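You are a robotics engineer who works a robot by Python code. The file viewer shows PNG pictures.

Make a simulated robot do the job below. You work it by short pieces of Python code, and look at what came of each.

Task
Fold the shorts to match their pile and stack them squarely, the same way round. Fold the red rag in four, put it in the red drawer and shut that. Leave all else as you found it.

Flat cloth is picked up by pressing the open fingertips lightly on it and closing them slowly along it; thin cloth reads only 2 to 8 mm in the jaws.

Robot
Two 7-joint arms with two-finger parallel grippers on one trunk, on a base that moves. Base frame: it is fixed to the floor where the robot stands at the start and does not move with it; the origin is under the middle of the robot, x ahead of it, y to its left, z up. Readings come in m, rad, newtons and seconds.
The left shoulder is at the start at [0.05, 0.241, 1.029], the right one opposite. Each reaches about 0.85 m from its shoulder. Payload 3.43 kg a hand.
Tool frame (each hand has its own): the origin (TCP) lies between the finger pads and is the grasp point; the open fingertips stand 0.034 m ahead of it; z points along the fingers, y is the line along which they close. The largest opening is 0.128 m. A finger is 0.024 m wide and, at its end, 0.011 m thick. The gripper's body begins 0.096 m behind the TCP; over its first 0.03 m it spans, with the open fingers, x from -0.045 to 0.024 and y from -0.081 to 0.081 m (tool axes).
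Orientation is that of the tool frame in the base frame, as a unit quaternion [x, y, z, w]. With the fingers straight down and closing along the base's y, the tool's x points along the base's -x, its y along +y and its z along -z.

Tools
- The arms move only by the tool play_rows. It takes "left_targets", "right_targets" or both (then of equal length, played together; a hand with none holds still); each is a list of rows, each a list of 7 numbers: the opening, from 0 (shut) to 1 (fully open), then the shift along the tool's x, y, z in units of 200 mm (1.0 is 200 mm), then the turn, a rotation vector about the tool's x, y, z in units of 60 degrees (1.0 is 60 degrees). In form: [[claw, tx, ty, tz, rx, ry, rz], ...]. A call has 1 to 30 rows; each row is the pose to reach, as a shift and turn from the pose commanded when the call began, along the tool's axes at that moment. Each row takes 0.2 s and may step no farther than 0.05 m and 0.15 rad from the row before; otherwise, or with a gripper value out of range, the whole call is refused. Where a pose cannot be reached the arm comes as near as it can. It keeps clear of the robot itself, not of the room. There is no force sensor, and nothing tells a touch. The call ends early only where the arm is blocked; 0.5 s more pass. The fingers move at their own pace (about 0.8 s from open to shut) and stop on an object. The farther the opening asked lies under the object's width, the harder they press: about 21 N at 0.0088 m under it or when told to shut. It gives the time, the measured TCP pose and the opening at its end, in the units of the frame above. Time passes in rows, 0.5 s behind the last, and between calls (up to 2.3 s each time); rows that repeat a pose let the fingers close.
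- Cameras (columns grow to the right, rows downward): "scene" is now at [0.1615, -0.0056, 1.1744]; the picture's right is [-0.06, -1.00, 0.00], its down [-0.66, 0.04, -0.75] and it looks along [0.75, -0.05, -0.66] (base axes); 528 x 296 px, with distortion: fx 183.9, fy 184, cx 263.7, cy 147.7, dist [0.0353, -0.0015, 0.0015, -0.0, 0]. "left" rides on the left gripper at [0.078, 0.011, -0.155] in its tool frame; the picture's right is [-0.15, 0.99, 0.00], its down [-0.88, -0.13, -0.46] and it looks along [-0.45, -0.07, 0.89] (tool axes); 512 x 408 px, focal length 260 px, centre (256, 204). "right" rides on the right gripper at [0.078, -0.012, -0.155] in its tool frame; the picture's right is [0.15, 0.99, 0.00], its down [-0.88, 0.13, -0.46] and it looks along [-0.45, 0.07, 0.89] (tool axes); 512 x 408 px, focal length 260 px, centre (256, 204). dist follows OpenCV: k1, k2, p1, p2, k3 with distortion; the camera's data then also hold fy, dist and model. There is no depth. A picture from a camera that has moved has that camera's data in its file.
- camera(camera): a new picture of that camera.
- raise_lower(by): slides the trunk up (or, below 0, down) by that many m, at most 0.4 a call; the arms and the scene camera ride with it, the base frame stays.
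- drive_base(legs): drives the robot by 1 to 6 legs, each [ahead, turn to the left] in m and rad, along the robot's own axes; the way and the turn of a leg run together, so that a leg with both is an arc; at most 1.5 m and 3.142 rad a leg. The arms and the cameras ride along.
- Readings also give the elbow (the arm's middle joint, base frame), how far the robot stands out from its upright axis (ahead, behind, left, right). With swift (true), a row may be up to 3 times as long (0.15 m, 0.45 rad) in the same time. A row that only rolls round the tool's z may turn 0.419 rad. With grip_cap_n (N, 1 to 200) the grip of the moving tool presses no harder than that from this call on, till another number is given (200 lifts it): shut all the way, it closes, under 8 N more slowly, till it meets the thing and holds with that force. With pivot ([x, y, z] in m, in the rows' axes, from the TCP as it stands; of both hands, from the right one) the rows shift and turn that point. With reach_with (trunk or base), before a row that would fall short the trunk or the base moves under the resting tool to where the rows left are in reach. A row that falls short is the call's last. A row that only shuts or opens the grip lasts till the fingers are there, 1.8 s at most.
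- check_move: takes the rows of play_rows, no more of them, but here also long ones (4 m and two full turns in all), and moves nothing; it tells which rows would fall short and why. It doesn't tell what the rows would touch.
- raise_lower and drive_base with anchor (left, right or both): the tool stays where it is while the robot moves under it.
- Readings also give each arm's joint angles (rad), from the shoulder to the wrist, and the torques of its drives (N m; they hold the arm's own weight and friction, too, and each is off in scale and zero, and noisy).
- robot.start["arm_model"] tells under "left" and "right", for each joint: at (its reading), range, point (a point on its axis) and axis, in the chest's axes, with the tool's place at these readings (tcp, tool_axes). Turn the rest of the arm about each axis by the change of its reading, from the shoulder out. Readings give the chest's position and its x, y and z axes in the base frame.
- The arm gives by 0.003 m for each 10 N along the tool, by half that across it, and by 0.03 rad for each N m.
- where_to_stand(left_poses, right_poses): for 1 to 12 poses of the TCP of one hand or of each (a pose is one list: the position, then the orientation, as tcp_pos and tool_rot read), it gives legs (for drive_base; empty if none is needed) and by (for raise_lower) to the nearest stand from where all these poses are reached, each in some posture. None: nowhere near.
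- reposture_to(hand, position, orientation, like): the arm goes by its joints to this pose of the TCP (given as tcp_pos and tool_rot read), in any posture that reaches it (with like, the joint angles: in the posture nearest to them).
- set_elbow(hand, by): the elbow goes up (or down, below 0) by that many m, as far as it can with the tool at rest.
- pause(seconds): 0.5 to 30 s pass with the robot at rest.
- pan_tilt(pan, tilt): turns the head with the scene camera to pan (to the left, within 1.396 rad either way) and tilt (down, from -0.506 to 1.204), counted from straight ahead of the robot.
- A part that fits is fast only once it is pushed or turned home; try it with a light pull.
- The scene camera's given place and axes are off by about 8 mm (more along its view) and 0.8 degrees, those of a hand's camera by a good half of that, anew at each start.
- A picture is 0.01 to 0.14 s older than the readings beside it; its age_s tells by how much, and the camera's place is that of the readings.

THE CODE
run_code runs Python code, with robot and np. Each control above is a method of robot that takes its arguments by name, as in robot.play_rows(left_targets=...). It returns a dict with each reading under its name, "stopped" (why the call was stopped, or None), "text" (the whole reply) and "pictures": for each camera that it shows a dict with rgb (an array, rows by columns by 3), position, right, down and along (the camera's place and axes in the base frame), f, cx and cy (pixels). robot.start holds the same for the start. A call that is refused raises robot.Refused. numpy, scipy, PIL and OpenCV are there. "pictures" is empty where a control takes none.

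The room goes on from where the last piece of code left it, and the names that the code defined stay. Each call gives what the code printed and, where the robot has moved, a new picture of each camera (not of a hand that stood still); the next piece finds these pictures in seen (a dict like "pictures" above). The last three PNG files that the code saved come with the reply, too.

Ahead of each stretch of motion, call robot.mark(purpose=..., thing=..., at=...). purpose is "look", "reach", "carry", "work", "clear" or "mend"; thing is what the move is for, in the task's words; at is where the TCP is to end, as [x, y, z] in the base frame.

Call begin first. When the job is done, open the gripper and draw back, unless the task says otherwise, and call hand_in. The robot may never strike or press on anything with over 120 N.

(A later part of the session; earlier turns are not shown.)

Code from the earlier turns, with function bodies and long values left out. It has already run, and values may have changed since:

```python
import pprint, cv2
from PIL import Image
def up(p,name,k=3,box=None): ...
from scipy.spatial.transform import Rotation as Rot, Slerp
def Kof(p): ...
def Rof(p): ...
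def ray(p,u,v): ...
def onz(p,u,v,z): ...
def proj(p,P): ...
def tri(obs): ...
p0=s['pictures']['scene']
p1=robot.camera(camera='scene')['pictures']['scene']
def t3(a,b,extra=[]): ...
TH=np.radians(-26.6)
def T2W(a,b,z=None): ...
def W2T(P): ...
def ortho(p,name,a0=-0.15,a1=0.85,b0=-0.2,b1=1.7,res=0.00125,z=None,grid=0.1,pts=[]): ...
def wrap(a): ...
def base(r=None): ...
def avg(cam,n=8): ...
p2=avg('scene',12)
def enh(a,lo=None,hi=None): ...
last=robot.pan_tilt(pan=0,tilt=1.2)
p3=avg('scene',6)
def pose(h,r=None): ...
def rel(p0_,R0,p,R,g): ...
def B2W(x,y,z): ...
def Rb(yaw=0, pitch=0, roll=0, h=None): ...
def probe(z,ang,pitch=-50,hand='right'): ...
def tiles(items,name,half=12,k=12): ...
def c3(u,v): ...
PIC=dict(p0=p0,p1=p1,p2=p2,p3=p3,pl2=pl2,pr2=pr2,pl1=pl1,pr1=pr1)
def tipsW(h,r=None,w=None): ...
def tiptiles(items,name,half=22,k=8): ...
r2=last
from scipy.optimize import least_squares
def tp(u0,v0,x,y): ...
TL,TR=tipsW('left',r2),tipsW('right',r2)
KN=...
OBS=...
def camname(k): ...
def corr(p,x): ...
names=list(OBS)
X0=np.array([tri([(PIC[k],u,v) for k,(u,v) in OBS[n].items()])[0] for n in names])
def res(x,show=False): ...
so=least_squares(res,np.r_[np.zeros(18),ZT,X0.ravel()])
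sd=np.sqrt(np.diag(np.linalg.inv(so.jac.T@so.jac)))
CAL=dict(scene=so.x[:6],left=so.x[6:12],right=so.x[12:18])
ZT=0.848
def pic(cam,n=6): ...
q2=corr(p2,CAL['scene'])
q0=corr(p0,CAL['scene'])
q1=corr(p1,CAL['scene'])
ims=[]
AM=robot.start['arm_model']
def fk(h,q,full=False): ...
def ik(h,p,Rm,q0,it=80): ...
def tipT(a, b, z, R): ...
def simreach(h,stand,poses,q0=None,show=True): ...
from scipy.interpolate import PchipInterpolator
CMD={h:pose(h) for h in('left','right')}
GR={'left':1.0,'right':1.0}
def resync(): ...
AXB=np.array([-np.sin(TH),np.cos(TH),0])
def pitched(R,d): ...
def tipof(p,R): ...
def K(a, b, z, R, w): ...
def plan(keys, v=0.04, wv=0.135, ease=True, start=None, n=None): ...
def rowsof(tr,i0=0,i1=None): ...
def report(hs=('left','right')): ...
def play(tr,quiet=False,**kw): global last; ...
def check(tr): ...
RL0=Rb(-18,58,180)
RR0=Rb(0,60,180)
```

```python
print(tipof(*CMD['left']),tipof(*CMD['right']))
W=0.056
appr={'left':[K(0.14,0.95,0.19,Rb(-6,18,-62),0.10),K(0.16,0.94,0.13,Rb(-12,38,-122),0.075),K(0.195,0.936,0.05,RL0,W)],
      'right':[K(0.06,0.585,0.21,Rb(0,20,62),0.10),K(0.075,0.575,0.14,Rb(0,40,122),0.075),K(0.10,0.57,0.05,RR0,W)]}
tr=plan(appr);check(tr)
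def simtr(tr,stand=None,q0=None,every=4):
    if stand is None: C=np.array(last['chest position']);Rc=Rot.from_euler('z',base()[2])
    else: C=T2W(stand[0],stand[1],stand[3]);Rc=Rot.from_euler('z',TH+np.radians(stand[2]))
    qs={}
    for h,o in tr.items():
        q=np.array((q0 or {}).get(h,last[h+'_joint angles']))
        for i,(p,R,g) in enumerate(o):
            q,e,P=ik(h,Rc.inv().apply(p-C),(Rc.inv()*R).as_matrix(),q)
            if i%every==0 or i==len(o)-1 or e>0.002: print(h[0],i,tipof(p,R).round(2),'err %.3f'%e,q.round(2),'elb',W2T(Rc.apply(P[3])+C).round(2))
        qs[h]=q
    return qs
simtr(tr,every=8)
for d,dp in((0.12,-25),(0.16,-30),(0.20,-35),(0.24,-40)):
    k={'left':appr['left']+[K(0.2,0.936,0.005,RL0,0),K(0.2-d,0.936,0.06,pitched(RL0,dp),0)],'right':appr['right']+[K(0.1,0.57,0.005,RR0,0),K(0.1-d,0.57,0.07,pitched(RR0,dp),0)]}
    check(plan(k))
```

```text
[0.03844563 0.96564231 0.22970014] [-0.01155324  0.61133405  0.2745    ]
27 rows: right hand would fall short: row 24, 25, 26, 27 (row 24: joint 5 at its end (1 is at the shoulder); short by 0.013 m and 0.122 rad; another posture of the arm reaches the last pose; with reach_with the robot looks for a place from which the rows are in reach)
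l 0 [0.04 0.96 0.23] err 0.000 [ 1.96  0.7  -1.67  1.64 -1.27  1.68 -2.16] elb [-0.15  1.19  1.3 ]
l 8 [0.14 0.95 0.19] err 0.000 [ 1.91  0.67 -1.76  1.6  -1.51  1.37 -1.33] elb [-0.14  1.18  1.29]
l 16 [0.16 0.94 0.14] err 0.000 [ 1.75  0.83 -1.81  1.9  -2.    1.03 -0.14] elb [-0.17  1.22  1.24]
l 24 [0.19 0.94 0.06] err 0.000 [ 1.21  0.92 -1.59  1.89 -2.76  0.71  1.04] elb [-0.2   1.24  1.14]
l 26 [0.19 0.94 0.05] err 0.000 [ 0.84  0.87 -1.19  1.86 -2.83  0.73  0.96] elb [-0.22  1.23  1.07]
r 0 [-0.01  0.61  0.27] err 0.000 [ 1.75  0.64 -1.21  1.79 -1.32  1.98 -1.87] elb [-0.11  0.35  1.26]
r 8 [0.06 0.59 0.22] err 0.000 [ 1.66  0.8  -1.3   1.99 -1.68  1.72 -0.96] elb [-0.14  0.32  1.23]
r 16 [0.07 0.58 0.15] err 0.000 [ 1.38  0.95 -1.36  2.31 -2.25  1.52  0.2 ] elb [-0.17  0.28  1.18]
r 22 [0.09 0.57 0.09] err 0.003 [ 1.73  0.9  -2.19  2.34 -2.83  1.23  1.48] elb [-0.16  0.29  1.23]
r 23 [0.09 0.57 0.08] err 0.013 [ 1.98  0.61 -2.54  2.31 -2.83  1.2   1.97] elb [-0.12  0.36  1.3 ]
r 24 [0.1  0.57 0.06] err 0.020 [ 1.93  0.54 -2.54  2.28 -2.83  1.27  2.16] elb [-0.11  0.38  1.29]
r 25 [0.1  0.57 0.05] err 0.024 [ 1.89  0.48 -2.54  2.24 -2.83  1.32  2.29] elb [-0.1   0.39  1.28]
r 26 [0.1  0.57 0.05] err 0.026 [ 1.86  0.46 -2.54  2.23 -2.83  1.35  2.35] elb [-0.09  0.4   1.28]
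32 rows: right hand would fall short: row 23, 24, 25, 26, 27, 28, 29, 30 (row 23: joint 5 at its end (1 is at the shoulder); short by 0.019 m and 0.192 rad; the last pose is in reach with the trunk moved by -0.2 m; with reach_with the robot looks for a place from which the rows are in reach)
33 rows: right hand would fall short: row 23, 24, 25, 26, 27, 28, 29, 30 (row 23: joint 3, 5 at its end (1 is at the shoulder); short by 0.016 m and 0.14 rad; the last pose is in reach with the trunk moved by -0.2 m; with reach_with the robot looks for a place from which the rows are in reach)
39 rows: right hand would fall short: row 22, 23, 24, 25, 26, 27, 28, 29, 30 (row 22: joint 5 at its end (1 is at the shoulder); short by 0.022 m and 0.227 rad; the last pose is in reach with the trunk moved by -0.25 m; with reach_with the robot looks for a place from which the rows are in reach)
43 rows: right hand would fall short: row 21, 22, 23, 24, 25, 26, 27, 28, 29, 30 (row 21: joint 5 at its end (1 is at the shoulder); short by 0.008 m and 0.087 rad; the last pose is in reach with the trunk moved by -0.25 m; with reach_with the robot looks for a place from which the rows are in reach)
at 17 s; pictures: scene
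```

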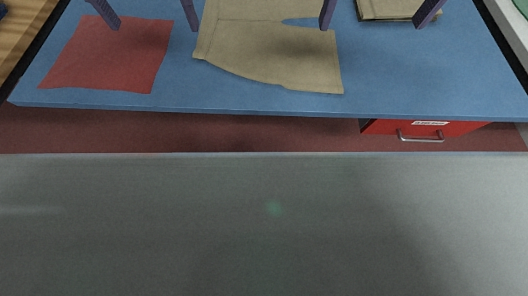

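```python
import io,contextlib
def feas(h,stand,a,b,z,R,seeds):
    C=T2W(stand[0],stand[1],stand[3]);Rc=Rot.from_euler('z',TH+np.radians(stand[2]));best=(9,None)
    for q0 in seeds:
        q,e,P=ik(h,Rc.inv().apply(tipT(a,b,z,R)-C),(Rc.inv()*R).as_matrix(),q0,60)
        if e<best[0]:best=(e,q)
        if e<1e-3:break
    return best
sd=[[1.4,0.9,-1.3,2.1,-1.9,1.5,0.9],[1.7,0.7,-1.3,1.8,-1.4,1.8,1.2],[0.8,0.9,-0.9,2.0,-2.5,0.9,0.8]]
for zc in(1.03,1.09,1.15,1.21):
    s_=''
    for pit in(0,15,30,45,55):
        ok=[a for a in np.arange(-0.16,0.12,0.03) if feas('right',(-0.426,0.761,1.3,zc),a,0.57,0.06 if pit<50 else 0.005,Rb(0,pit,180),sd)[0]<1.5e-3]
        s_+=' p%d:%s'%(pit,round(min(ok),2) if ok else None)
    print('pull zc',zc,s_)
for zc in(1.09,1.15,1.21):
    s_=''
    for pit in(15,0,-10,-20,-30,-40):
        ok=[a for a in np.arange(0.27,0.6,0.02) if feas('right',(-0.145,0.761,1.3,zc),a,0.57,0.02,Rb(0,pit,180),[[1.45,0.4,-1.4,1.0,-1.6,1.7,0.6]])[0]<1.5e-3]
        s_+=' p%d:%s'%(pit,(round(min(ok),2),round(max(ok),2)) if ok else None)
    print('release zc',zc,s_.replace('np.float64',''))
```

```text
pull zc 1.03  p0:-0.16 p15:-0.1 p30:-0.01 p45:0.05 p55:0.08
pull zc 1.09  p0:-0.16 p15:-0.07 p30:-0.01 p45:0.05 p55:0.08
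pull zc 1.15  p0:-0.13 p15:-0.07 p30:0.02 p45:0.05 p55:None
pull zc 1.21  p0:-0.13 p15:-0.07 p30:-0.01 p45:0.02 p55:None
release zc 1.09  p15:((0.27), (0.59)) p0:((0.27), (0.51)) p-10:((0.27), (0.47)) p-20:((0.27), (0.41)) p-30:((0.27), (0.37)) p-40:((0.27), (0.33))
release zc 1.15  p15:((0.27), (0.59)) p0:((0.27), (0.51)) p-10:((0.27), (0.47)) p-20:((0.27), (0.41)) p-30:((0.27), (0.37)) p-40:((0.27), (0.33))
release zc 1.21  p15:((0.27), (0.57)) p0:((0.27), (0.51)) p-10:((0.27), (0.47)) p-20:((0.27), (0.41)) p-30:((0.27), (0.37)) p-40:((0.27), (0.33))
at 17 s; pictures: none, as the robot has not moved
```

```python
RL0=Rb(-18,47,180);RR0=Rb(0,45,180)
appr={'left':[K(0.12,0.955,0.19,Rb(-6,15,-62),0.10),K(0.165,0.94,0.13,Rb(-12,31,-122),0.075),K(0.197,0.936,0.05,RL0,W)],
      'right':[K(0.05,0.595,0.22,Rb(0,15,62),0.10),K(0.08,0.577,0.14,Rb(0,30,122),0.075),K(0.10,0.57,0.05,RR0,W)]}
k={'left':appr['left']+[K(0.2,0.936,0.0,RL0,0),K(0.19,0.936,0.04,pitched(RL0,-5),0),K(0.2-0.21,0.936,0.06,pitched(RL0,-35),0),K(0.04,0.936,0.115,pitched(RL0,-40),0)],
   'right':appr['right']+[K(0.1,0.57,0.0,RR0,0),K(0.09,0.57,0.04,pitched(RR0,-5),0),K(0.1-0.21,0.57,0.07,pitched(RR0,-42),0),K(0.04,0.57,0.245,pitched(RR0,-35),0)]}
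tr=plan(k);check(tr);qs=simtr(tr,every=6)
```

```text
46 rows: right hand would fall short: row 20, 21, 22, 23, 24, 25, 26, 27, 28, 29, 30 (row 20: joint 3, 7 at its end (1 is at the shoulder); short by 0.005 m and 1.623 rad; another posture of the arm reaches the last pose; with reach_with the robot looks for a place from which the rows are in reach)
l 0 [0.04 0.97 0.23] err 0.000 [ 1.96  0.7  -1.67  1.64 -1.27  1.69 -2.17] elb [-0.16  1.19  1.3 ]
l 6 [0.09 0.96 0.21] err 0.000 [ 1.94  0.7  -1.72  1.63 -1.38  1.51 -1.65] elb [-0.15  1.19  1.3 ]
l 12 [0.13 0.95 0.18] err 0.000 [ 1.89  0.71 -1.77  1.67 -1.54  1.32 -1.03] elb [-0.15  1.19  1.28]
l 18 [0.16 0.94 0.14] err 0.000 [ 1.79  0.76 -1.81  1.77 -1.79  1.1  -0.31] elb [-0.15  1.21  1.26]
l 24 [0.18 0.94 0.1 ] err 0.000 [ 1.61  0.82 -1.78  1.81 -2.08  0.89  0.38] elb [-0.16  1.22  1.21]
l 30 [0.2  0.94 0.  ] err 0.000 [ 1.24  0.8  -1.69  1.71 -2.6   0.69  1.08] elb [-0.17  1.22  1.13]
l 36 [0.01 0.94 0.06] err 0.000 [ 1.53  1.01 -1.72  2.16 -1.88  1.1   0.94] elb [-0.21  1.26  1.2 ]
l 42 [0.01 0.94 0.09] err 0.000 [ 1.62  0.95 -1.65  2.03 -1.55  1.26  0.82] elb [-0.19  1.25  1.22]
l 45 [0.04 0.94 0.12] err 0.000 [ 1.65  0.87 -1.63  1.86 -1.46  1.32  0.72] elb [-0.17  1.23  1.23]
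r 0 [-0.01  0.61  0.27] err 0.000 [ 1.76  0.64 -1.22  1.79 -1.31  1.98 -1.87] elb [-0.11  0.36  1.27]
r 6 [0.03 0.6  0.24] err 0.000 [ 1.73  0.72 -1.27  1.87 -1.47  1.82 -1.31] elb [-0.13  0.33  1.25]
r 12 [0.06 0.59 0.21] err 0.000 [ 1.65  0.8  -1.33  1.99 -1.68  1.69 -0.65] elb [-0.14  0.32  1.23]
r 18 [0.08 0.58 0.15] err 0.000 [ 1.5   0.89 -1.37  2.14 -1.99  1.54  0.07] elb [-0.16  0.3   1.2 ]
r 24 [0.09 0.57 0.11] err 0.000 [ 1.27  0.95 -1.38  2.22 -2.36  1.41  0.77] elb [-0.18  0.28  1.15]
r 30 [0.1  0.57 0.  ] err 0.000 [ 1.42  0.85 -2.02  2.13 -2.83  1.18  1.76] elb [-0.15  0.3   1.17]
r 36 [-0.09  0.57  0.06] err 0.000 [ 1.72  0.98 -1.89  2.47 -1.87  1.38  1.55] elb [-0.18  0.28  1.23]
r 42 [-0.05  0.57  0.17] err 0.000 [ 1.95  0.94 -1.7   2.24 -1.42  1.54  1.31] elb [-0.18  0.28  1.28]
r 45 [0.04 0.57 0.24] err 0.000 [ 2.02  0.8  -1.64  1.86 -1.36  1.64  1.08] elb [-0.16  0.32  1.31]
at 17 s; pictures: scene
```

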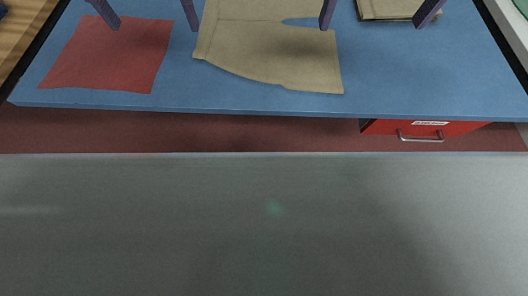

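```python
dz=-0.09
st={h:(CMD[h][0]+CMD[h][1].apply([0,0,0.034])+[0,0,dz],CMD[h][1],1.0) for h in CMD}
RL0=Rb(-18,52,180);RR0=Rb(0,50,180)
appr={'left':[K(0.11,0.955,0.12,Rb(-6,17,-62),0.10),K(0.16,0.94,0.09,Rb(-12,34,-122),0.075),K(0.197,0.936,0.045,RL0,W)],
      'right':[K(0.05,0.595,0.15,Rb(0,17,62),0.10),K(0.08,0.577,0.10,Rb(0,33,122),0.075),K(0.10,0.57,0.045,RR0,W)]}
k={'left':appr['left']+[K(0.2,0.936,0.0,RL0,0),K(0.19,0.936,0.04,pitched(RL0,-5),0),K(0.2-0.21,0.936,0.06,pitched(RL0,-35),0),K(0.04,0.936,0.115,pitched(RL0,-45),0)],
   'right':appr['right']+[K(0.1,0.57,0.0,RR0,0),K(0.09,0.57,0.04,pitched(RR0,-5),0),K(0.1-0.21,0.57,0.07,pitched(RR0,-45),0),K(0.04,0.57,0.245,pitched(RR0,-35),0)]}
tr=plan(k,start=st);qs=simtr(tr,stand=(-0.426,0.761,1.3,1.21+dz),every=5)
```

```text
l 0 [0.04 0.97 0.14] err 0.000 [ 1.96  0.7  -1.67  1.65 -1.27  1.69 -2.16] elb [-0.15  1.19  1.21]
l 5 [0.08 0.96 0.13] err 0.000 [ 1.96  0.73 -1.7   1.67 -1.35  1.54 -1.72] elb [-0.16  1.2   1.21]
l 10 [0.11 0.95 0.12] err 0.000 [ 1.96  0.72 -1.75  1.72 -1.5   1.41 -1.18] elb [-0.16  1.2   1.21]
l 15 [0.14 0.95 0.11] err 0.000 [ 1.91  0.78 -1.76  1.78 -1.63  1.23 -0.65] elb [-0.16  1.21  1.19]
l 20 [0.16 0.94 0.09] err 0.000 [ 1.83  0.81 -1.78  1.86 -1.87  1.09 -0.03] elb [-0.16  1.22  1.17]
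l 25 [0.18 0.94 0.07] err 0.000 [ 1.68  0.89 -1.73  1.9  -2.11  0.9   0.52] elb [-0.18  1.24  1.14]
l 30 [0.2  0.94 0.  ] err 0.000 [ 1.38  0.89 -1.68  1.87 -2.56  0.76  1.1 ] elb [-0.18  1.24  1.08]
l 35 [0.05 0.94 0.05] err 0.000 [ 1.69  1.04 -1.65  2.2  -1.85  1.13  0.95] elb [-0.21  1.26  1.14]
l 40 [-0.01  0.94  0.08] err 0.000 [ 1.78  1.02 -1.59  2.14 -1.47  1.33  0.89] elb [-0.21  1.26  1.16]
l 45 [0.04 0.94 0.12] err 0.000 [ 1.82  0.86 -1.56  1.81 -1.3   1.47  0.73] elb [-0.18  1.23  1.17]
r 0 [-0.01  0.61  0.18] err 0.000 [ 1.76  0.64 -1.22  1.79 -1.31  1.98 -1.87] elb [-0.11  0.36  1.18]
r 5 [0.02 0.6  0.17] err 0.000 [ 1.75  0.72 -1.25  1.86 -1.44  1.85 -1.41] elb [-0.13  0.34  1.17]
r 10 [0.05 0.59 0.15] err 0.000 [ 1.73  0.76 -1.31  1.95 -1.61  1.77 -0.85] elb [-0.13  0.33  1.16]
r 15 [0.07 0.58 0.12] err 0.000 [ 1.64  0.87 -1.31  2.09 -1.79  1.63 -0.29] elb [-0.15  0.3   1.14]
r 20 [0.08 0.58 0.1 ] err 0.000 [ 1.52  0.91 -1.34  2.21 -2.05  1.57  0.32] elb [-0.16  0.29  1.12]
r 25 [0.1  0.57 0.08] err 0.000 [ 1.35  0.99 -1.32  2.31 -2.34  1.46  0.9 ] elb [-0.18  0.28  1.08]
r 30 [0.1  0.57 0.  ] err 0.000 [ 1.07  0.96 -1.41  2.3  -2.81  1.39  1.42] elb [-0.19  0.28  1.03]
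r 35 [-0.05  0.57  0.06] err 0.000 [ 1.34  0.97 -1.15  2.48 -1.84  1.78  1.44] elb [-0.18  0.28  1.08]
r 36 [-0.09  0.57  0.06] err 0.004 [ 1.36  0.95 -1.11  2.48 -1.65  1.84  1.49] elb [-0.17  0.28  1.09]
r 40 [-0.09  0.57  0.11] err 0.000 [ 1.49  0.9  -1.02  2.37 -1.41  1.93  1.48] elb [-0.16  0.29  1.11]
r 45 [0.04 0.57 0.24] err 0.000 [ 1.87  0.73 -1.18  1.78 -1.45  1.98  1.1 ] elb [-0.14  0.33  1.2 ]
at 17 s; pictures: none, as the robot has not moved
```

```python
RL0=Rb(-18,52,180);RR0=Rb(0,48,180)
robot.mark(purpose="reach",thing="the shorts, near side seam at waist and hem",at=tipT(0.10,0.57,0.045,RR0).round(3).tolist())
last=robot.pan_tilt(pan=0,tilt=0.76)
last=robot.raise_lower(by=-0.09);resync()
appr={'left':[K(0.11,0.955,0.12,Rb(-6,17,-62),0.10),K(0.16,0.94,0.09,Rb(-12,34,-122),0.075),K(0.197,0.936,0.04,RL0,W)],
      'right':[K(0.05,0.595,0.15,Rb(0,17,62),0.10),K(0.08,0.577,0.10,Rb(0,33,122),0.075),K(0.10,0.57,0.04,RR0,W)]}
tr=plan(appr);t=check(tr)
if 'short' not in t:
    play(tr)
    qs_,ql,qr=pic('scene'),pic('left'),pic('right')
    up(ql,'l.png',2);up(qr,'r.png',2)
```

```text
27 rows: right hand would fall short: row 27 (row 27: joint 7 at its end (1 is at the shoulder); short by 0.001 m and 1.868 rad; another posture of the arm reaches the last pose; with reach_with the robot looks for a place from which the rows are in reach)
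at 20 s; pictures: scene, right, left
```

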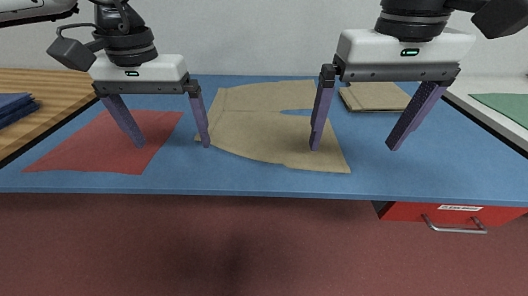

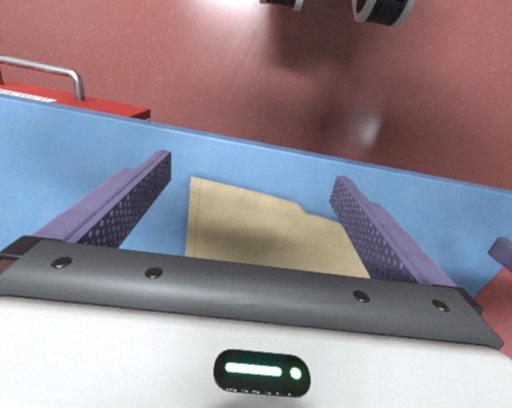

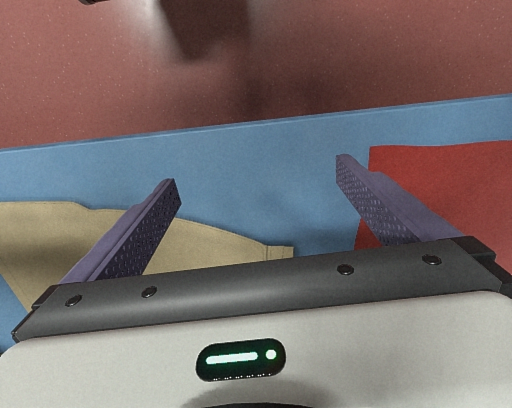

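```python
PIC['p4']=avg('scene',6);PIC['pl4']=avg('left',4);PIC['pr4']=avg('right',4)
def rowsof(tr,i0=0,i1=None):
    out={}
    for h,o in tr.items():
        rows=[];pv=np.zeros(3)
        for p,R,g in o[i0:i1]:
            r_=rel(*CMD[h],p,R,np.clip(g,0,1));v=np.array(r_[4:]);n=np.linalg.norm(v)
            if n>1e-6:
                v2=v*(1-6/n)
                if np.linalg.norm(v2-pv)<np.linalg.norm(v-pv):v=v2
            pv=v;rows.append(r_[:4]+v.tolist())
        out[h+'_targets']=rows
    return out
t=check(tr)
if 'short' not in t:
    play(tr)
    PIC['p5']=avg('scene',6);PIC['pl5']=avg('left',4);PIC['pr5']=avg('right',4)
    up(PIC['pl5'],'l.png',2);up(PIC['pr5'],'r.png',2)
```

```text
27 rows: every row is in reach
left tip [0.1971 0.9363 0.0394] cmd [0.197 0.936 0.04 ] open 0.0566 rot err 0.004 
   q [1.459, 0.92, -1.649, 1.922, -2.442, 0.806, 1.026] 
   tau [12.42, 0.61, 6.19, 1.03, -0.37, -0.7, 0.02]
right tip [0.1    0.5701 0.0387] cmd [0.1  0.57 0.04] open 0.0562 rot err 0.004 
   q [1.398, 0.963, -1.587, 2.318, -2.581, 1.4, 1.478] 
   tau [10.74, 1.2, 5.95, 0.26, -0.8, 0.04, 0.01]
at 26 s; pictures: scene, right, left, l.png, r.png
```

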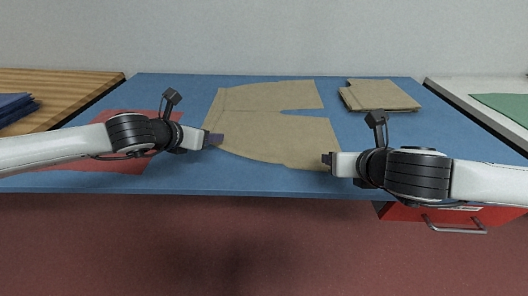

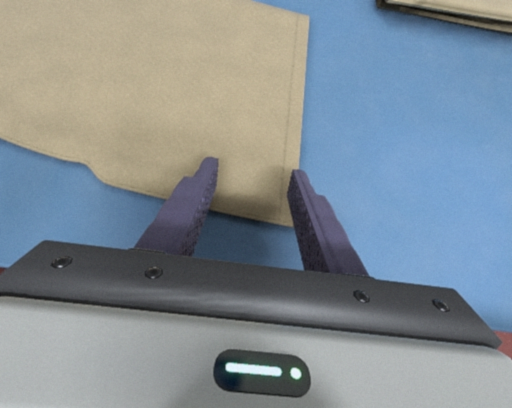

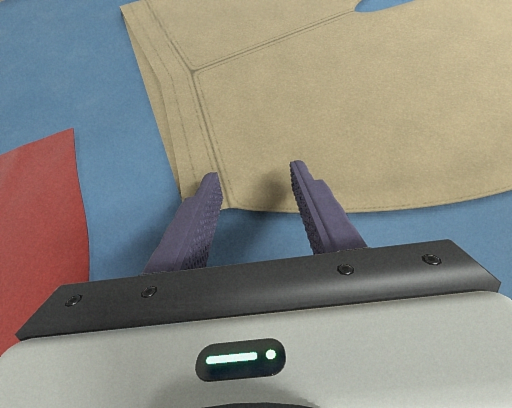

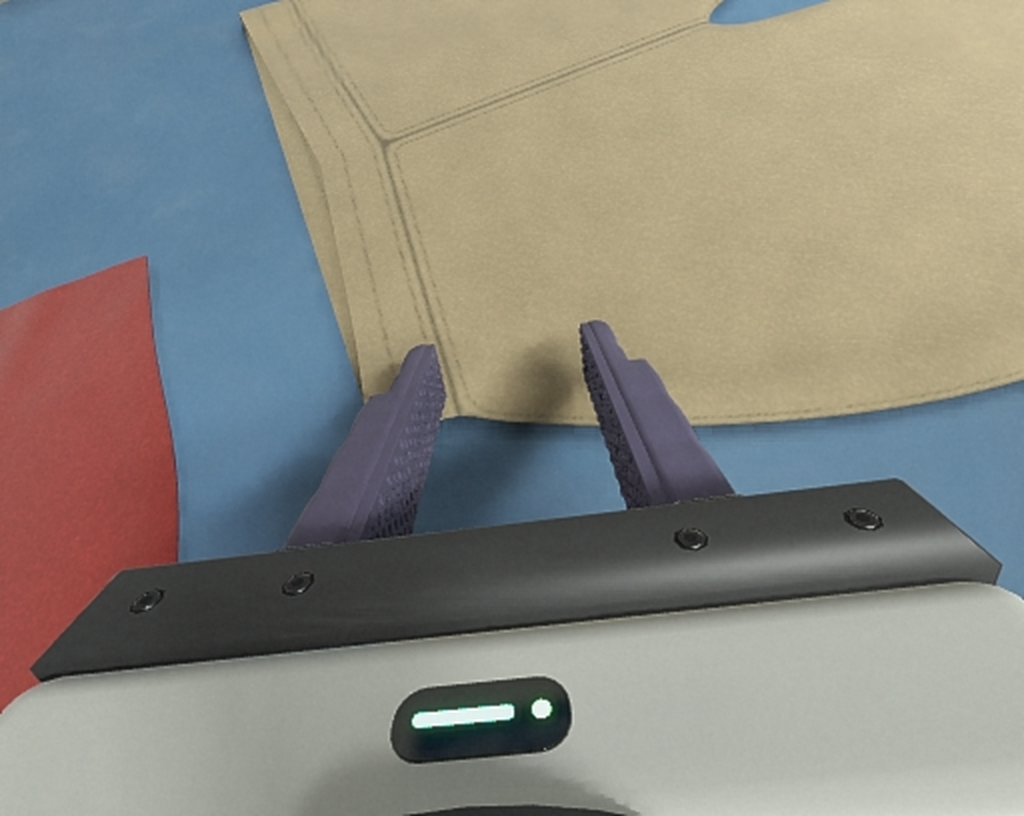

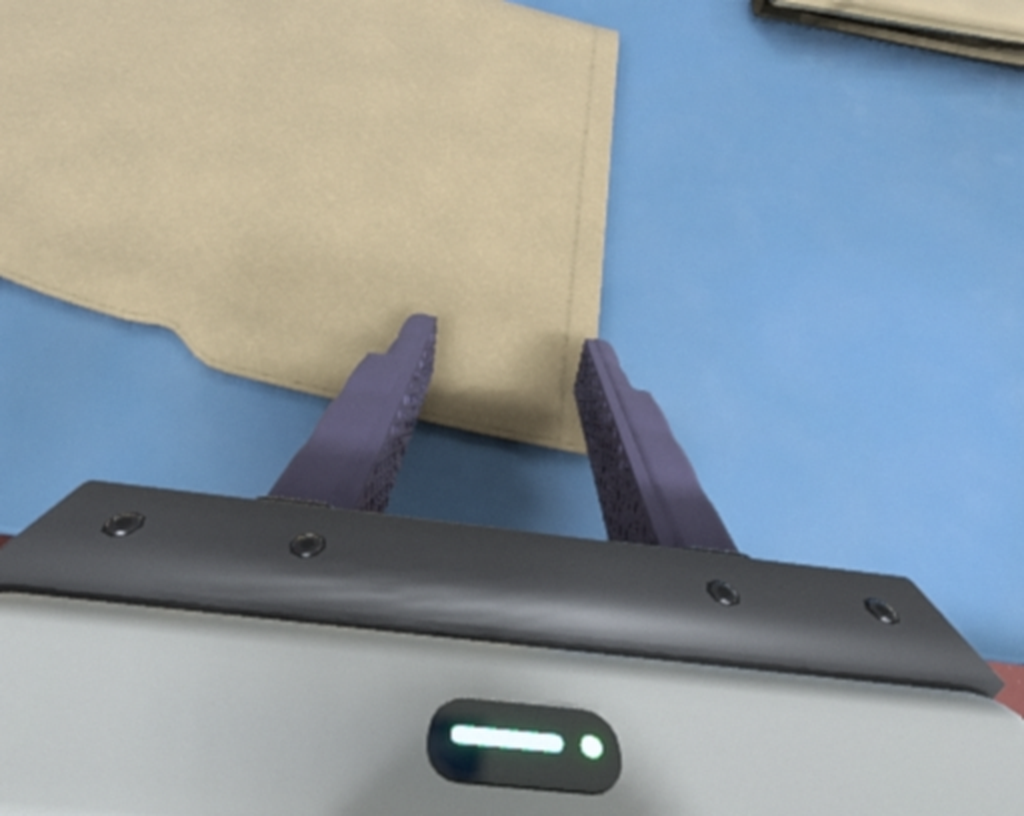

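```python
def refit():
    global so,CAL,names,X0
    names=list(OBS);X0=np.array([tri([(corr(PIC[k],CAL[camname(k)]),u,v) for k,(u,v) in OBS[n].items()])[0] for n in names])
    so=least_squares(res,np.r_[CAL['scene'],CAL['left'],CAL['right'],ZT,X0.ravel()],loss='soft_l1')
    e=res(so.x);sd=np.sqrt(np.diag(np.linalg.inv(so.jac.T@so.jac)))
    CAL=dict(scene=so.x[:6],left=so.x[6:12],right=so.x[12:18])
    print(so.x[:18].reshape(3,6).round(4),'ZT',so.x[18].round(4),sd[18].round(4),'rms',e.std().round(2),abs(e).max().round(1))
    for n,P in zip(names,so.x[19:].reshape(-1,3)):print(n,W2T(P).round(4))
def c2(u,v): return (u/2-.25,v/2-.25)
Xs=dict(zip(names,so.x[19:].reshape(-1,3)))
Xs['H2']=T2W(0.353,0.524,0.853);Xs['W2']=T2W(0.596,1.0,0.858);Xs['WS']=T2W(0.395,0.943,0.854)
cand=[('H1','pr4'),('H1','pr5'),('H1','p4'),('R1','pl4'),('R1','p4'),('W1','pl4'),('R3','pl5'),('R3','p4'),('R2','p4'),('CR','pl5'),('CR','p5'),('H2','pr5'),('H2','p5'),('H2','p3'),('W2','pl5'),('W2','p5'),('W2','p2'),('WS','pl5'),('WS','p3'),('H4','p5')]
it=[]
for n,k in cand:
    u,v=proj(corr(PIC[k],CAL[camname(k)]),Xs[n])[0];it.append((PIC[k],u,v,n+k))
tiles(it,'a.png')
```

```text
at 26 s; pictures: a.png
```

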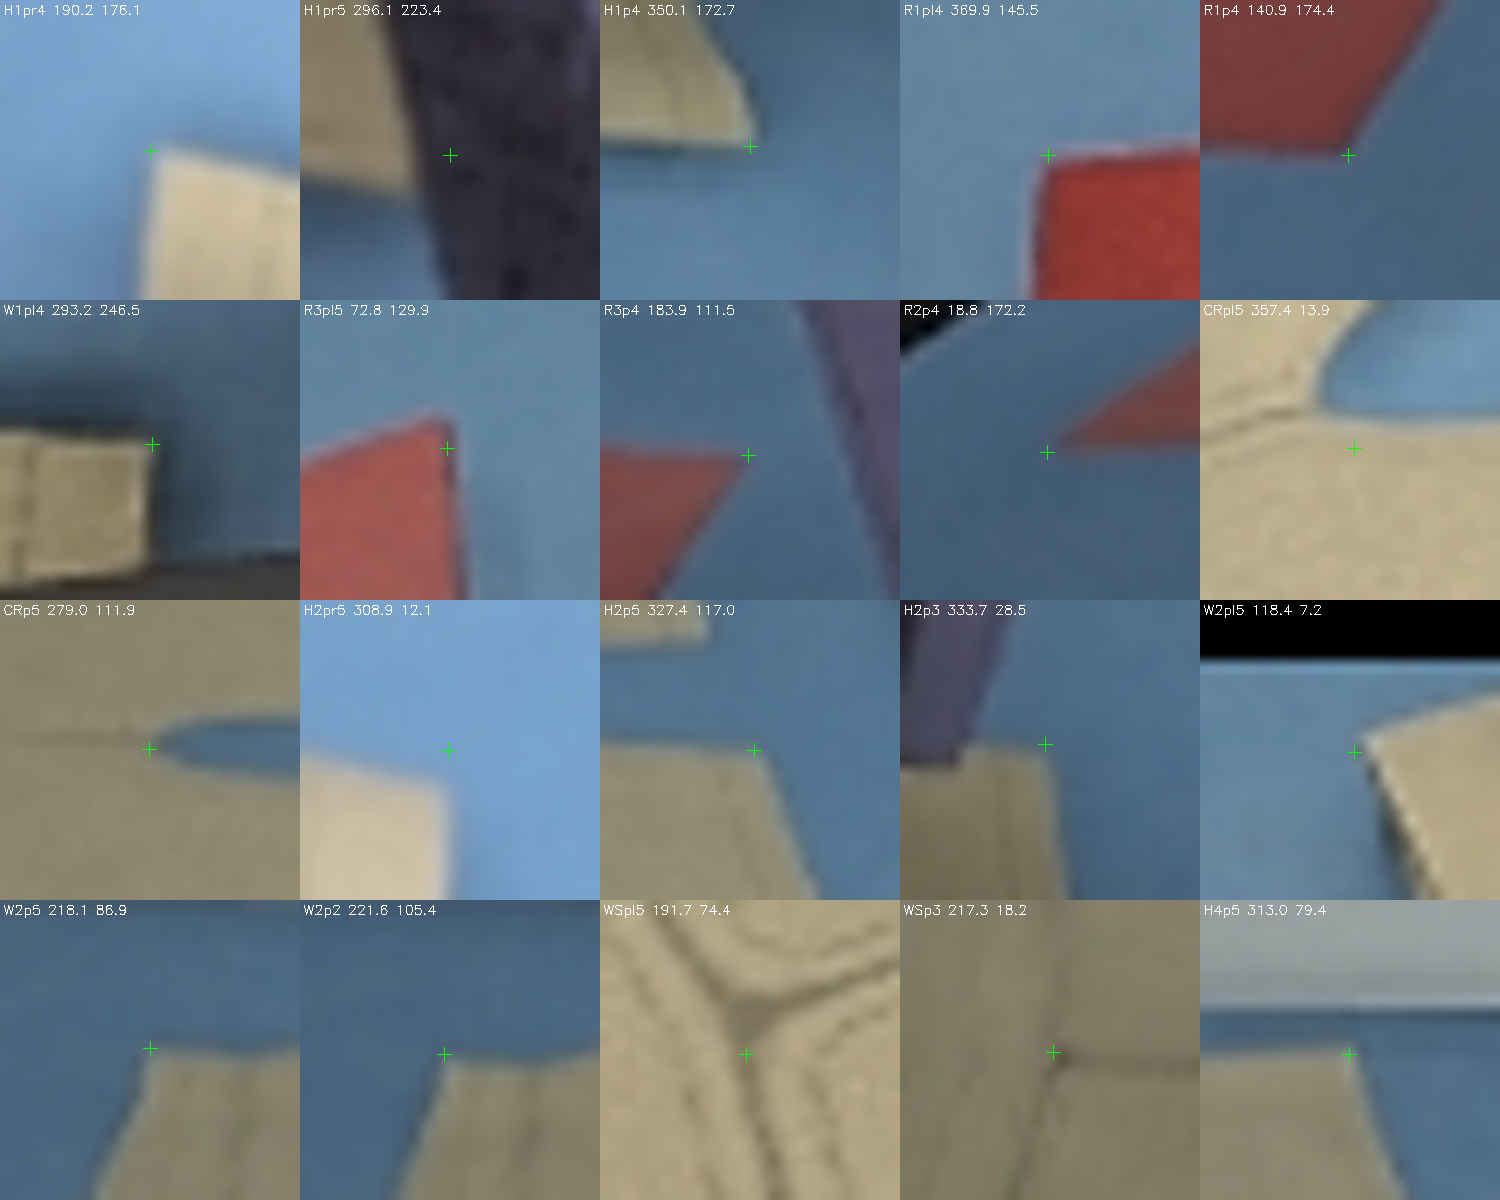

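```python
def add(n,k,uv): OBS.setdefault(n,{})[k]=uv
add('H1','pr4',(190.5,175.4));add('H1','p4',(350.4,172.6));add('R1','pl4',(369.4,145.5));add('R1','p4',(141.0,174.4));add('W1','pl4',(292.9,246.3))
add('R3','pl5',(73.2,127.0));add('R3','p4',(184.3,111.4));add('R2','p4',(19.0,172.0));add('CR','pl5',(354.0,10.2));add('CR','p5',(279.2,111.6))
add('H2','pr5',(309.0,15.0));add('H2','p5',(328.0,117.3));add('H2','p3',(333.8,29.1))
add('W2','pl5',(119.2,6.0));add('W2','p5',(218.1,86.7));add('W2','p2',(221.6,105.4));add('WS','pl5',(192.0,71.0));add('WS','p3',(217.8,18.8));add('H4','p5',(313.4,78.8))
refit()
def tipmarks(h,a,b,R,w):
    out=[]
    c=T2W(a,b,ZT)
    for sy in(1,-1):
        for o in(0,1):
            low=min((R.apply([sx*0.012,0,0]) for sx in(1,-1)),key=lambda v:v[2])
            out.append(W2T(c+low+R.apply([0,sy*(w/2+o*0.011),0])))
    return out
ortho(corr(PIC['pl5'],CAL['left']),'l.png',a0=0.1,a1=0.45,b0=0.75,b1=1.1,res=0.0005,z=ZT+0.008,grid=0.05,pts=tipmarks('left',0.205,0.936,RL0,W));
ortho(corr(PIC['pr5'],CAL['right']),'r.png',a0=0.02,a1=0.45,b0=0.25,b1=0.8,res=0.0005,z=ZT+0.005,grid=0.05,pts=tipmarks('right',0.105,0.572,RR0,W));
```

```text
[[-0.0054 -0.0043  0.0047  0.0044  0.0108  0.0055]
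 [-0.001   0.0013 -0.0035  0.0011  0.0057  0.001 ]
 [ 0.0022  0.0036 -0.0002 -0.0103 -0.0015 -0.0036]] ZT 0.8486 0.0024 rms 0.7 2.6
H1 [0.0745 0.5265 0.8539]
W1 [0.2028 1.0036 0.8624]
R1 [0.064  1.1119 0.8506]
R2 [0.0721 1.437  0.8506]
R3 [0.3902 1.0987 0.8506]
C0 [0.0009 0.0015 0.8487]
CR [0.3971 0.7119 0.8501]
H4 [0.7019 0.5157 0.8574]
H2 [0.345  0.5237 0.8553]
W2 [0.5966 0.9976 0.8583]
WS [0.4005 0.9406 0.8533]
at 26 s; pictures: l.png, r.png
```

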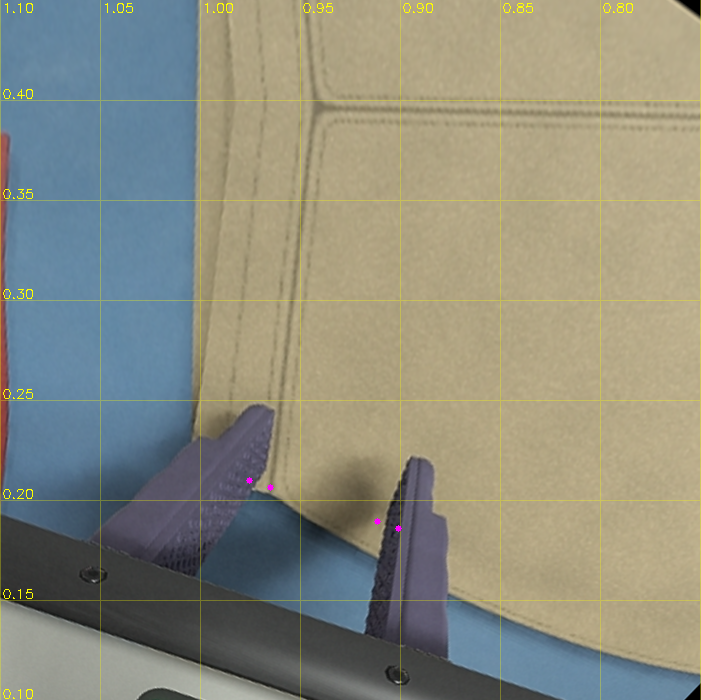

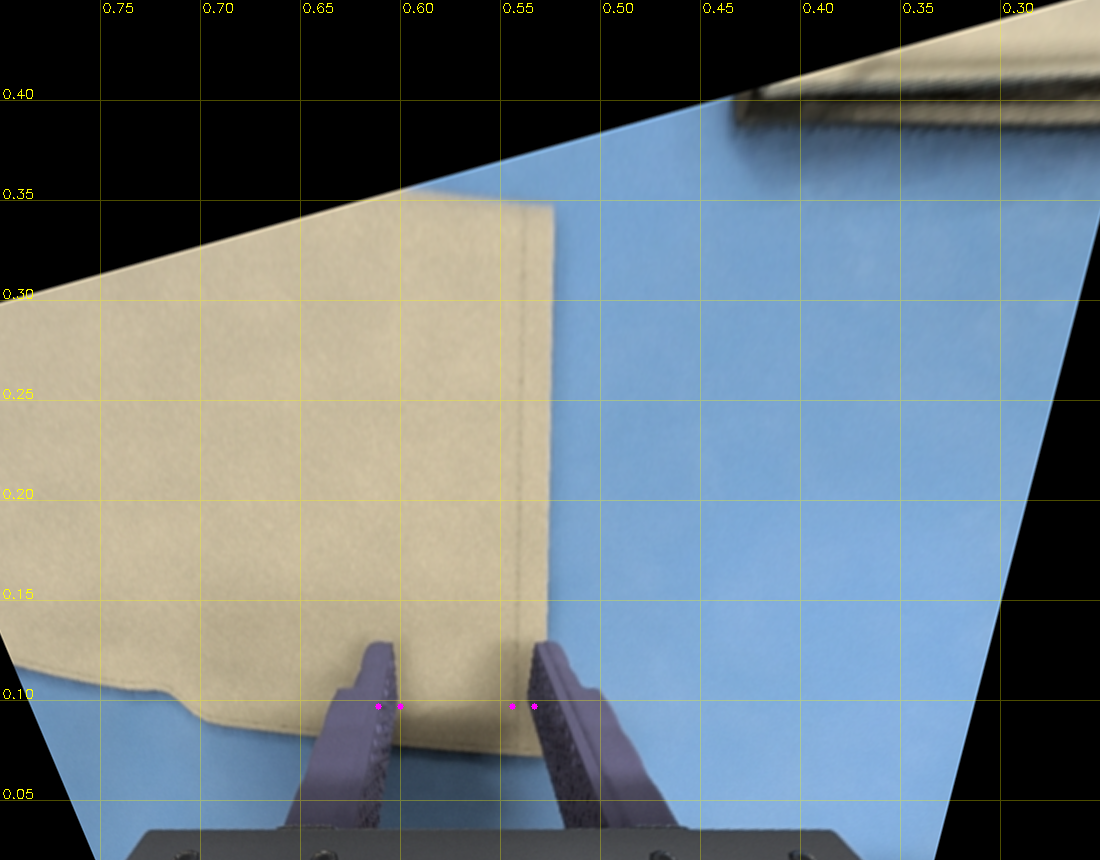

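```python
def force(h,r0,r1):
    q=r1[h+'_joint angles'];pp,RR,P,Ax=fk(h,q,True);tip=pp+RR[:,2]*0.034
    J=np.cross(Ax,tip-P);d=np.array(r1[h+'_joint torques'])-np.array(r0[h+'_joint torques'])
    F=np.linalg.lstsq(J,-d,rcond=None)[0];fz=-(J[:,2]@d)/(J[:,2]@J[:,2])
    return F.round(1),round(fz,1)
GL=(0.218,0.932);GRp=(0.105,0.574)
robot.mark(purpose="reach",thing="the shorts, near side seam at waist and hem",at=tipT(*GRp,0.010,RR0).round(3).tolist())
play(plan({'left':[K(*GL,0.028,RL0,W),K(*GL,0.019,RL0,W)],'right':[K(*GRp,0.028,RR0,W),K(*GRp,0.019,RR0,W)]},n=3));ra=last
play(plan({'left':[K(*GL,0.0115,RL0,W)],'right':[K(*GRp,0.011,RR0,W)]},n=2))
for h in CMD:print(force(h,ra,last))
```

```text
left tip [0.2181 0.9322 0.0183] cmd [0.218 0.932 0.019] open 0.0566 rot err 0.005 
   q [1.414, 0.859, -1.648, 1.815, -2.468, 0.756, 1.014] 
   tau [12.01, 0.01, 6.18, 0.99, -0.44, -0.6, 0.07]
right tip [0.1053 0.5738 0.0179] cmd [0.105 0.574 0.019] open 0.0562 rot err 0.005 
   q [1.37, 0.939, -1.63, 2.279, -2.642, 1.37, 1.506] 
   tau [11.44, 1.3, 5.71, 0.74, -0.76, 0.04, 0.08]
left tip [0.2183 0.9319 0.0146] cmd [0.218  0.932  0.0115] open 0.0555 rot err 0.010 
   q [1.396, 0.853, -1.642, 1.812, -2.494, 0.756, 1.028] 
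   tau [9.59, 1.09, 4.07, 0.57, 0.1, -0.09, 0.09]
right tip [0.1055 0.5739 0.0132] cmd [0.105 0.574 0.011] open 0.0562 rot err 0.006 
   q [1.353, 0.937, -1.637, 2.276, -2.672, 1.363, 1.515] 
   tau [8.97, 0.98, 3.92, 0.22, -0.01, 0.09, 0.1]
(array([ 1.5, -1.7,  3.3]), np.float64(4.2))
(array([-1.4, -0.7,  5.6]), np.float64(4.8))
at 28 s; pictures: scene, right, left
```

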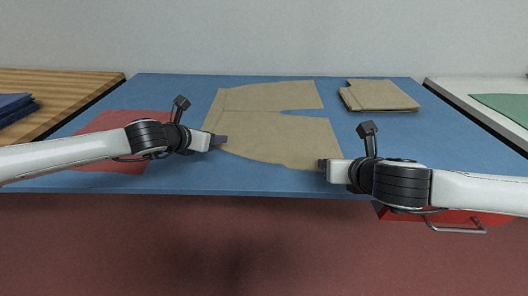

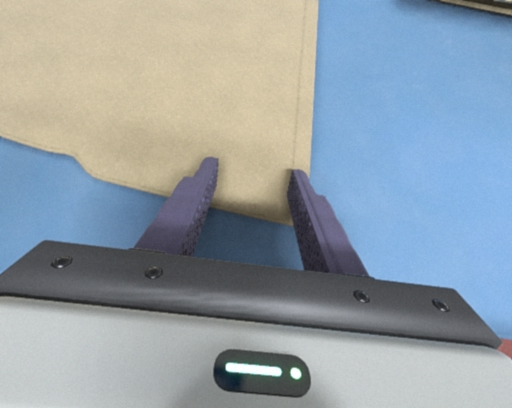

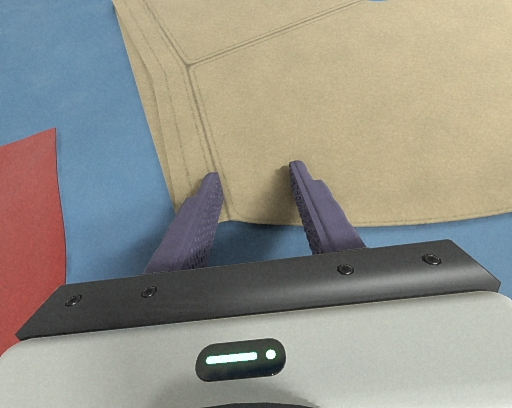

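```python
robot.mark(purpose="work",thing="the shorts: pinch the near side seam",at=tipT(*GRp,0.045,RR0).round(3).tolist())
def pinch(goal,w0,n=8):
    tr={}
    for h,(a,b,z,R) in goal.items():
        p=tipT(a,b,z,R);tr[h]=[(p,R,w/0.128) for w in list(np.linspace(w0,0,n+1)[1:])+[0,0]]
    return play(tr)
pinch({'left':(*GL,0.010,RL0),'right':(*GRp,0.0095,RR0)},W)
for h in CMD:print(force(h,ra,last))
a_=pic('left',3);b_=pic('right',3)
Image.fromarray(np.hstack([cv2.resize(x['rgb'][60:290,140:380],None,fx=3,fy=3,interpolation=cv2.INTER_CUBIC) for x in(a_,b_)])).save('a.png')
```

```text
left tip [0.2182 0.9301 0.0147] cmd [0.218 0.932 0.01 ] open 0.0086 rot err 0.013 
   q [1.389, 0.853, -1.635, 1.813, -2.503, 0.756, 1.033] 
   tau [8.7, 2.33, 3.11, -0.27, 0.1, 0.89, 0.03]
right tip [0.1059 0.5768 0.0132] cmd [0.105  0.574  0.0095] open 0.0101 rot err 0.018 
   q [1.342, 0.935, -1.637, 2.279, -2.695, 1.356, 1.525] 
   tau [7.93, 2.86, 2.66, -0.55, 0.61, 1.24, -0.01]
(array([ 1.9, -3.8,  4.7]), np.float64(6.0))
(array([0.8, 3.2, 6.6]), np.float64(7.5))
at 37 s; pictures: scene, right, left, a.png
```

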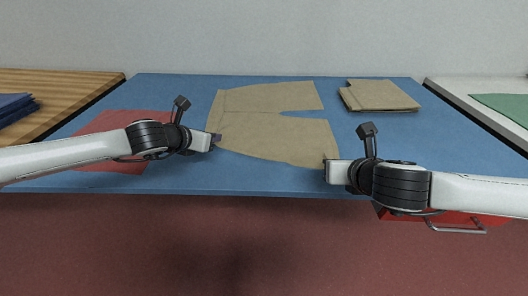

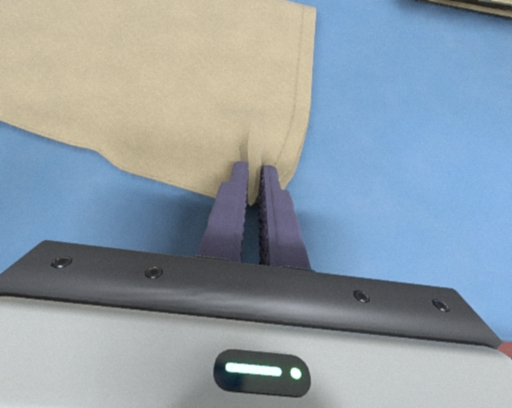

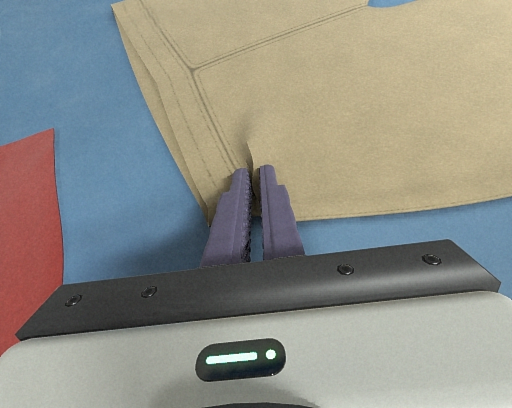

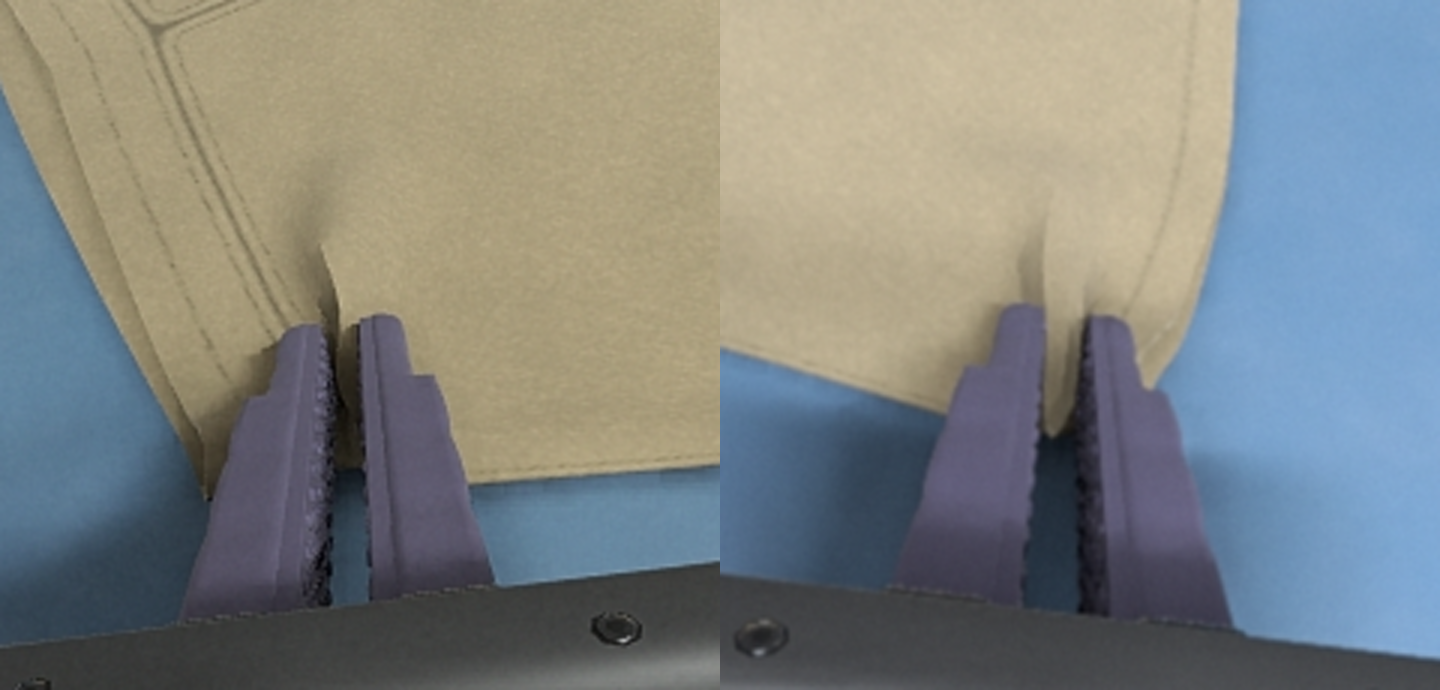

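```python
bL,bR=0.916,0.590
robot.mark(purpose="work",thing="the shorts: draw them nearer for the fold",at=tipT(-0.085,bR,0.065,pitched(RR0,-42)).round(3).tolist())
k={'left':[K(0.212,bL,0.035,pitched(RL0,-3),0),K(0.218-0.19,bL,0.055,pitched(RL0,-35),0)],
   'right':[K(0.099,bR,0.035,pitched(RR0,-3),0),K(0.105-0.19,bR,0.065,pitched(RR0,-42),0)]}
tr=plan(k,v=0.02,wv=0.08);t=check(tr)
if 'short' not in t: play(tr)
q=pic('scene');ortho(q,'o.png',a0=-0.15,a1=0.8,b0=0.1,b1=1.25,res=0.001,z=ZT+0.005,grid=0.05);up(q,'s.png')
```

```text
13 rows: every row is in reach
left tip [0.028  0.9163 0.0542] cmd [0.028 0.916 0.055] open 0.0036 rot err 0.003 
   q [1.691, 0.939, -1.592, 2.084, -1.606, 1.264, 0.911] 
   tau [10.19, -1.22, 5.45, -0.13, 0.03, -0.39, 0.03]
right tip [-0.0852  0.5898  0.0641] cmd [-0.085  0.59   0.065] open 0.0097 rot err 0.004 
   q [1.599, 0.88, -1.353, 2.342, -1.496, 1.724, 1.484] 
   tau [10.49, 0.2, 5.26, -1.94, 0.0, 0.33, 0.07]
at 40 s; pictures: scene, right, left, o.png, s.png
```

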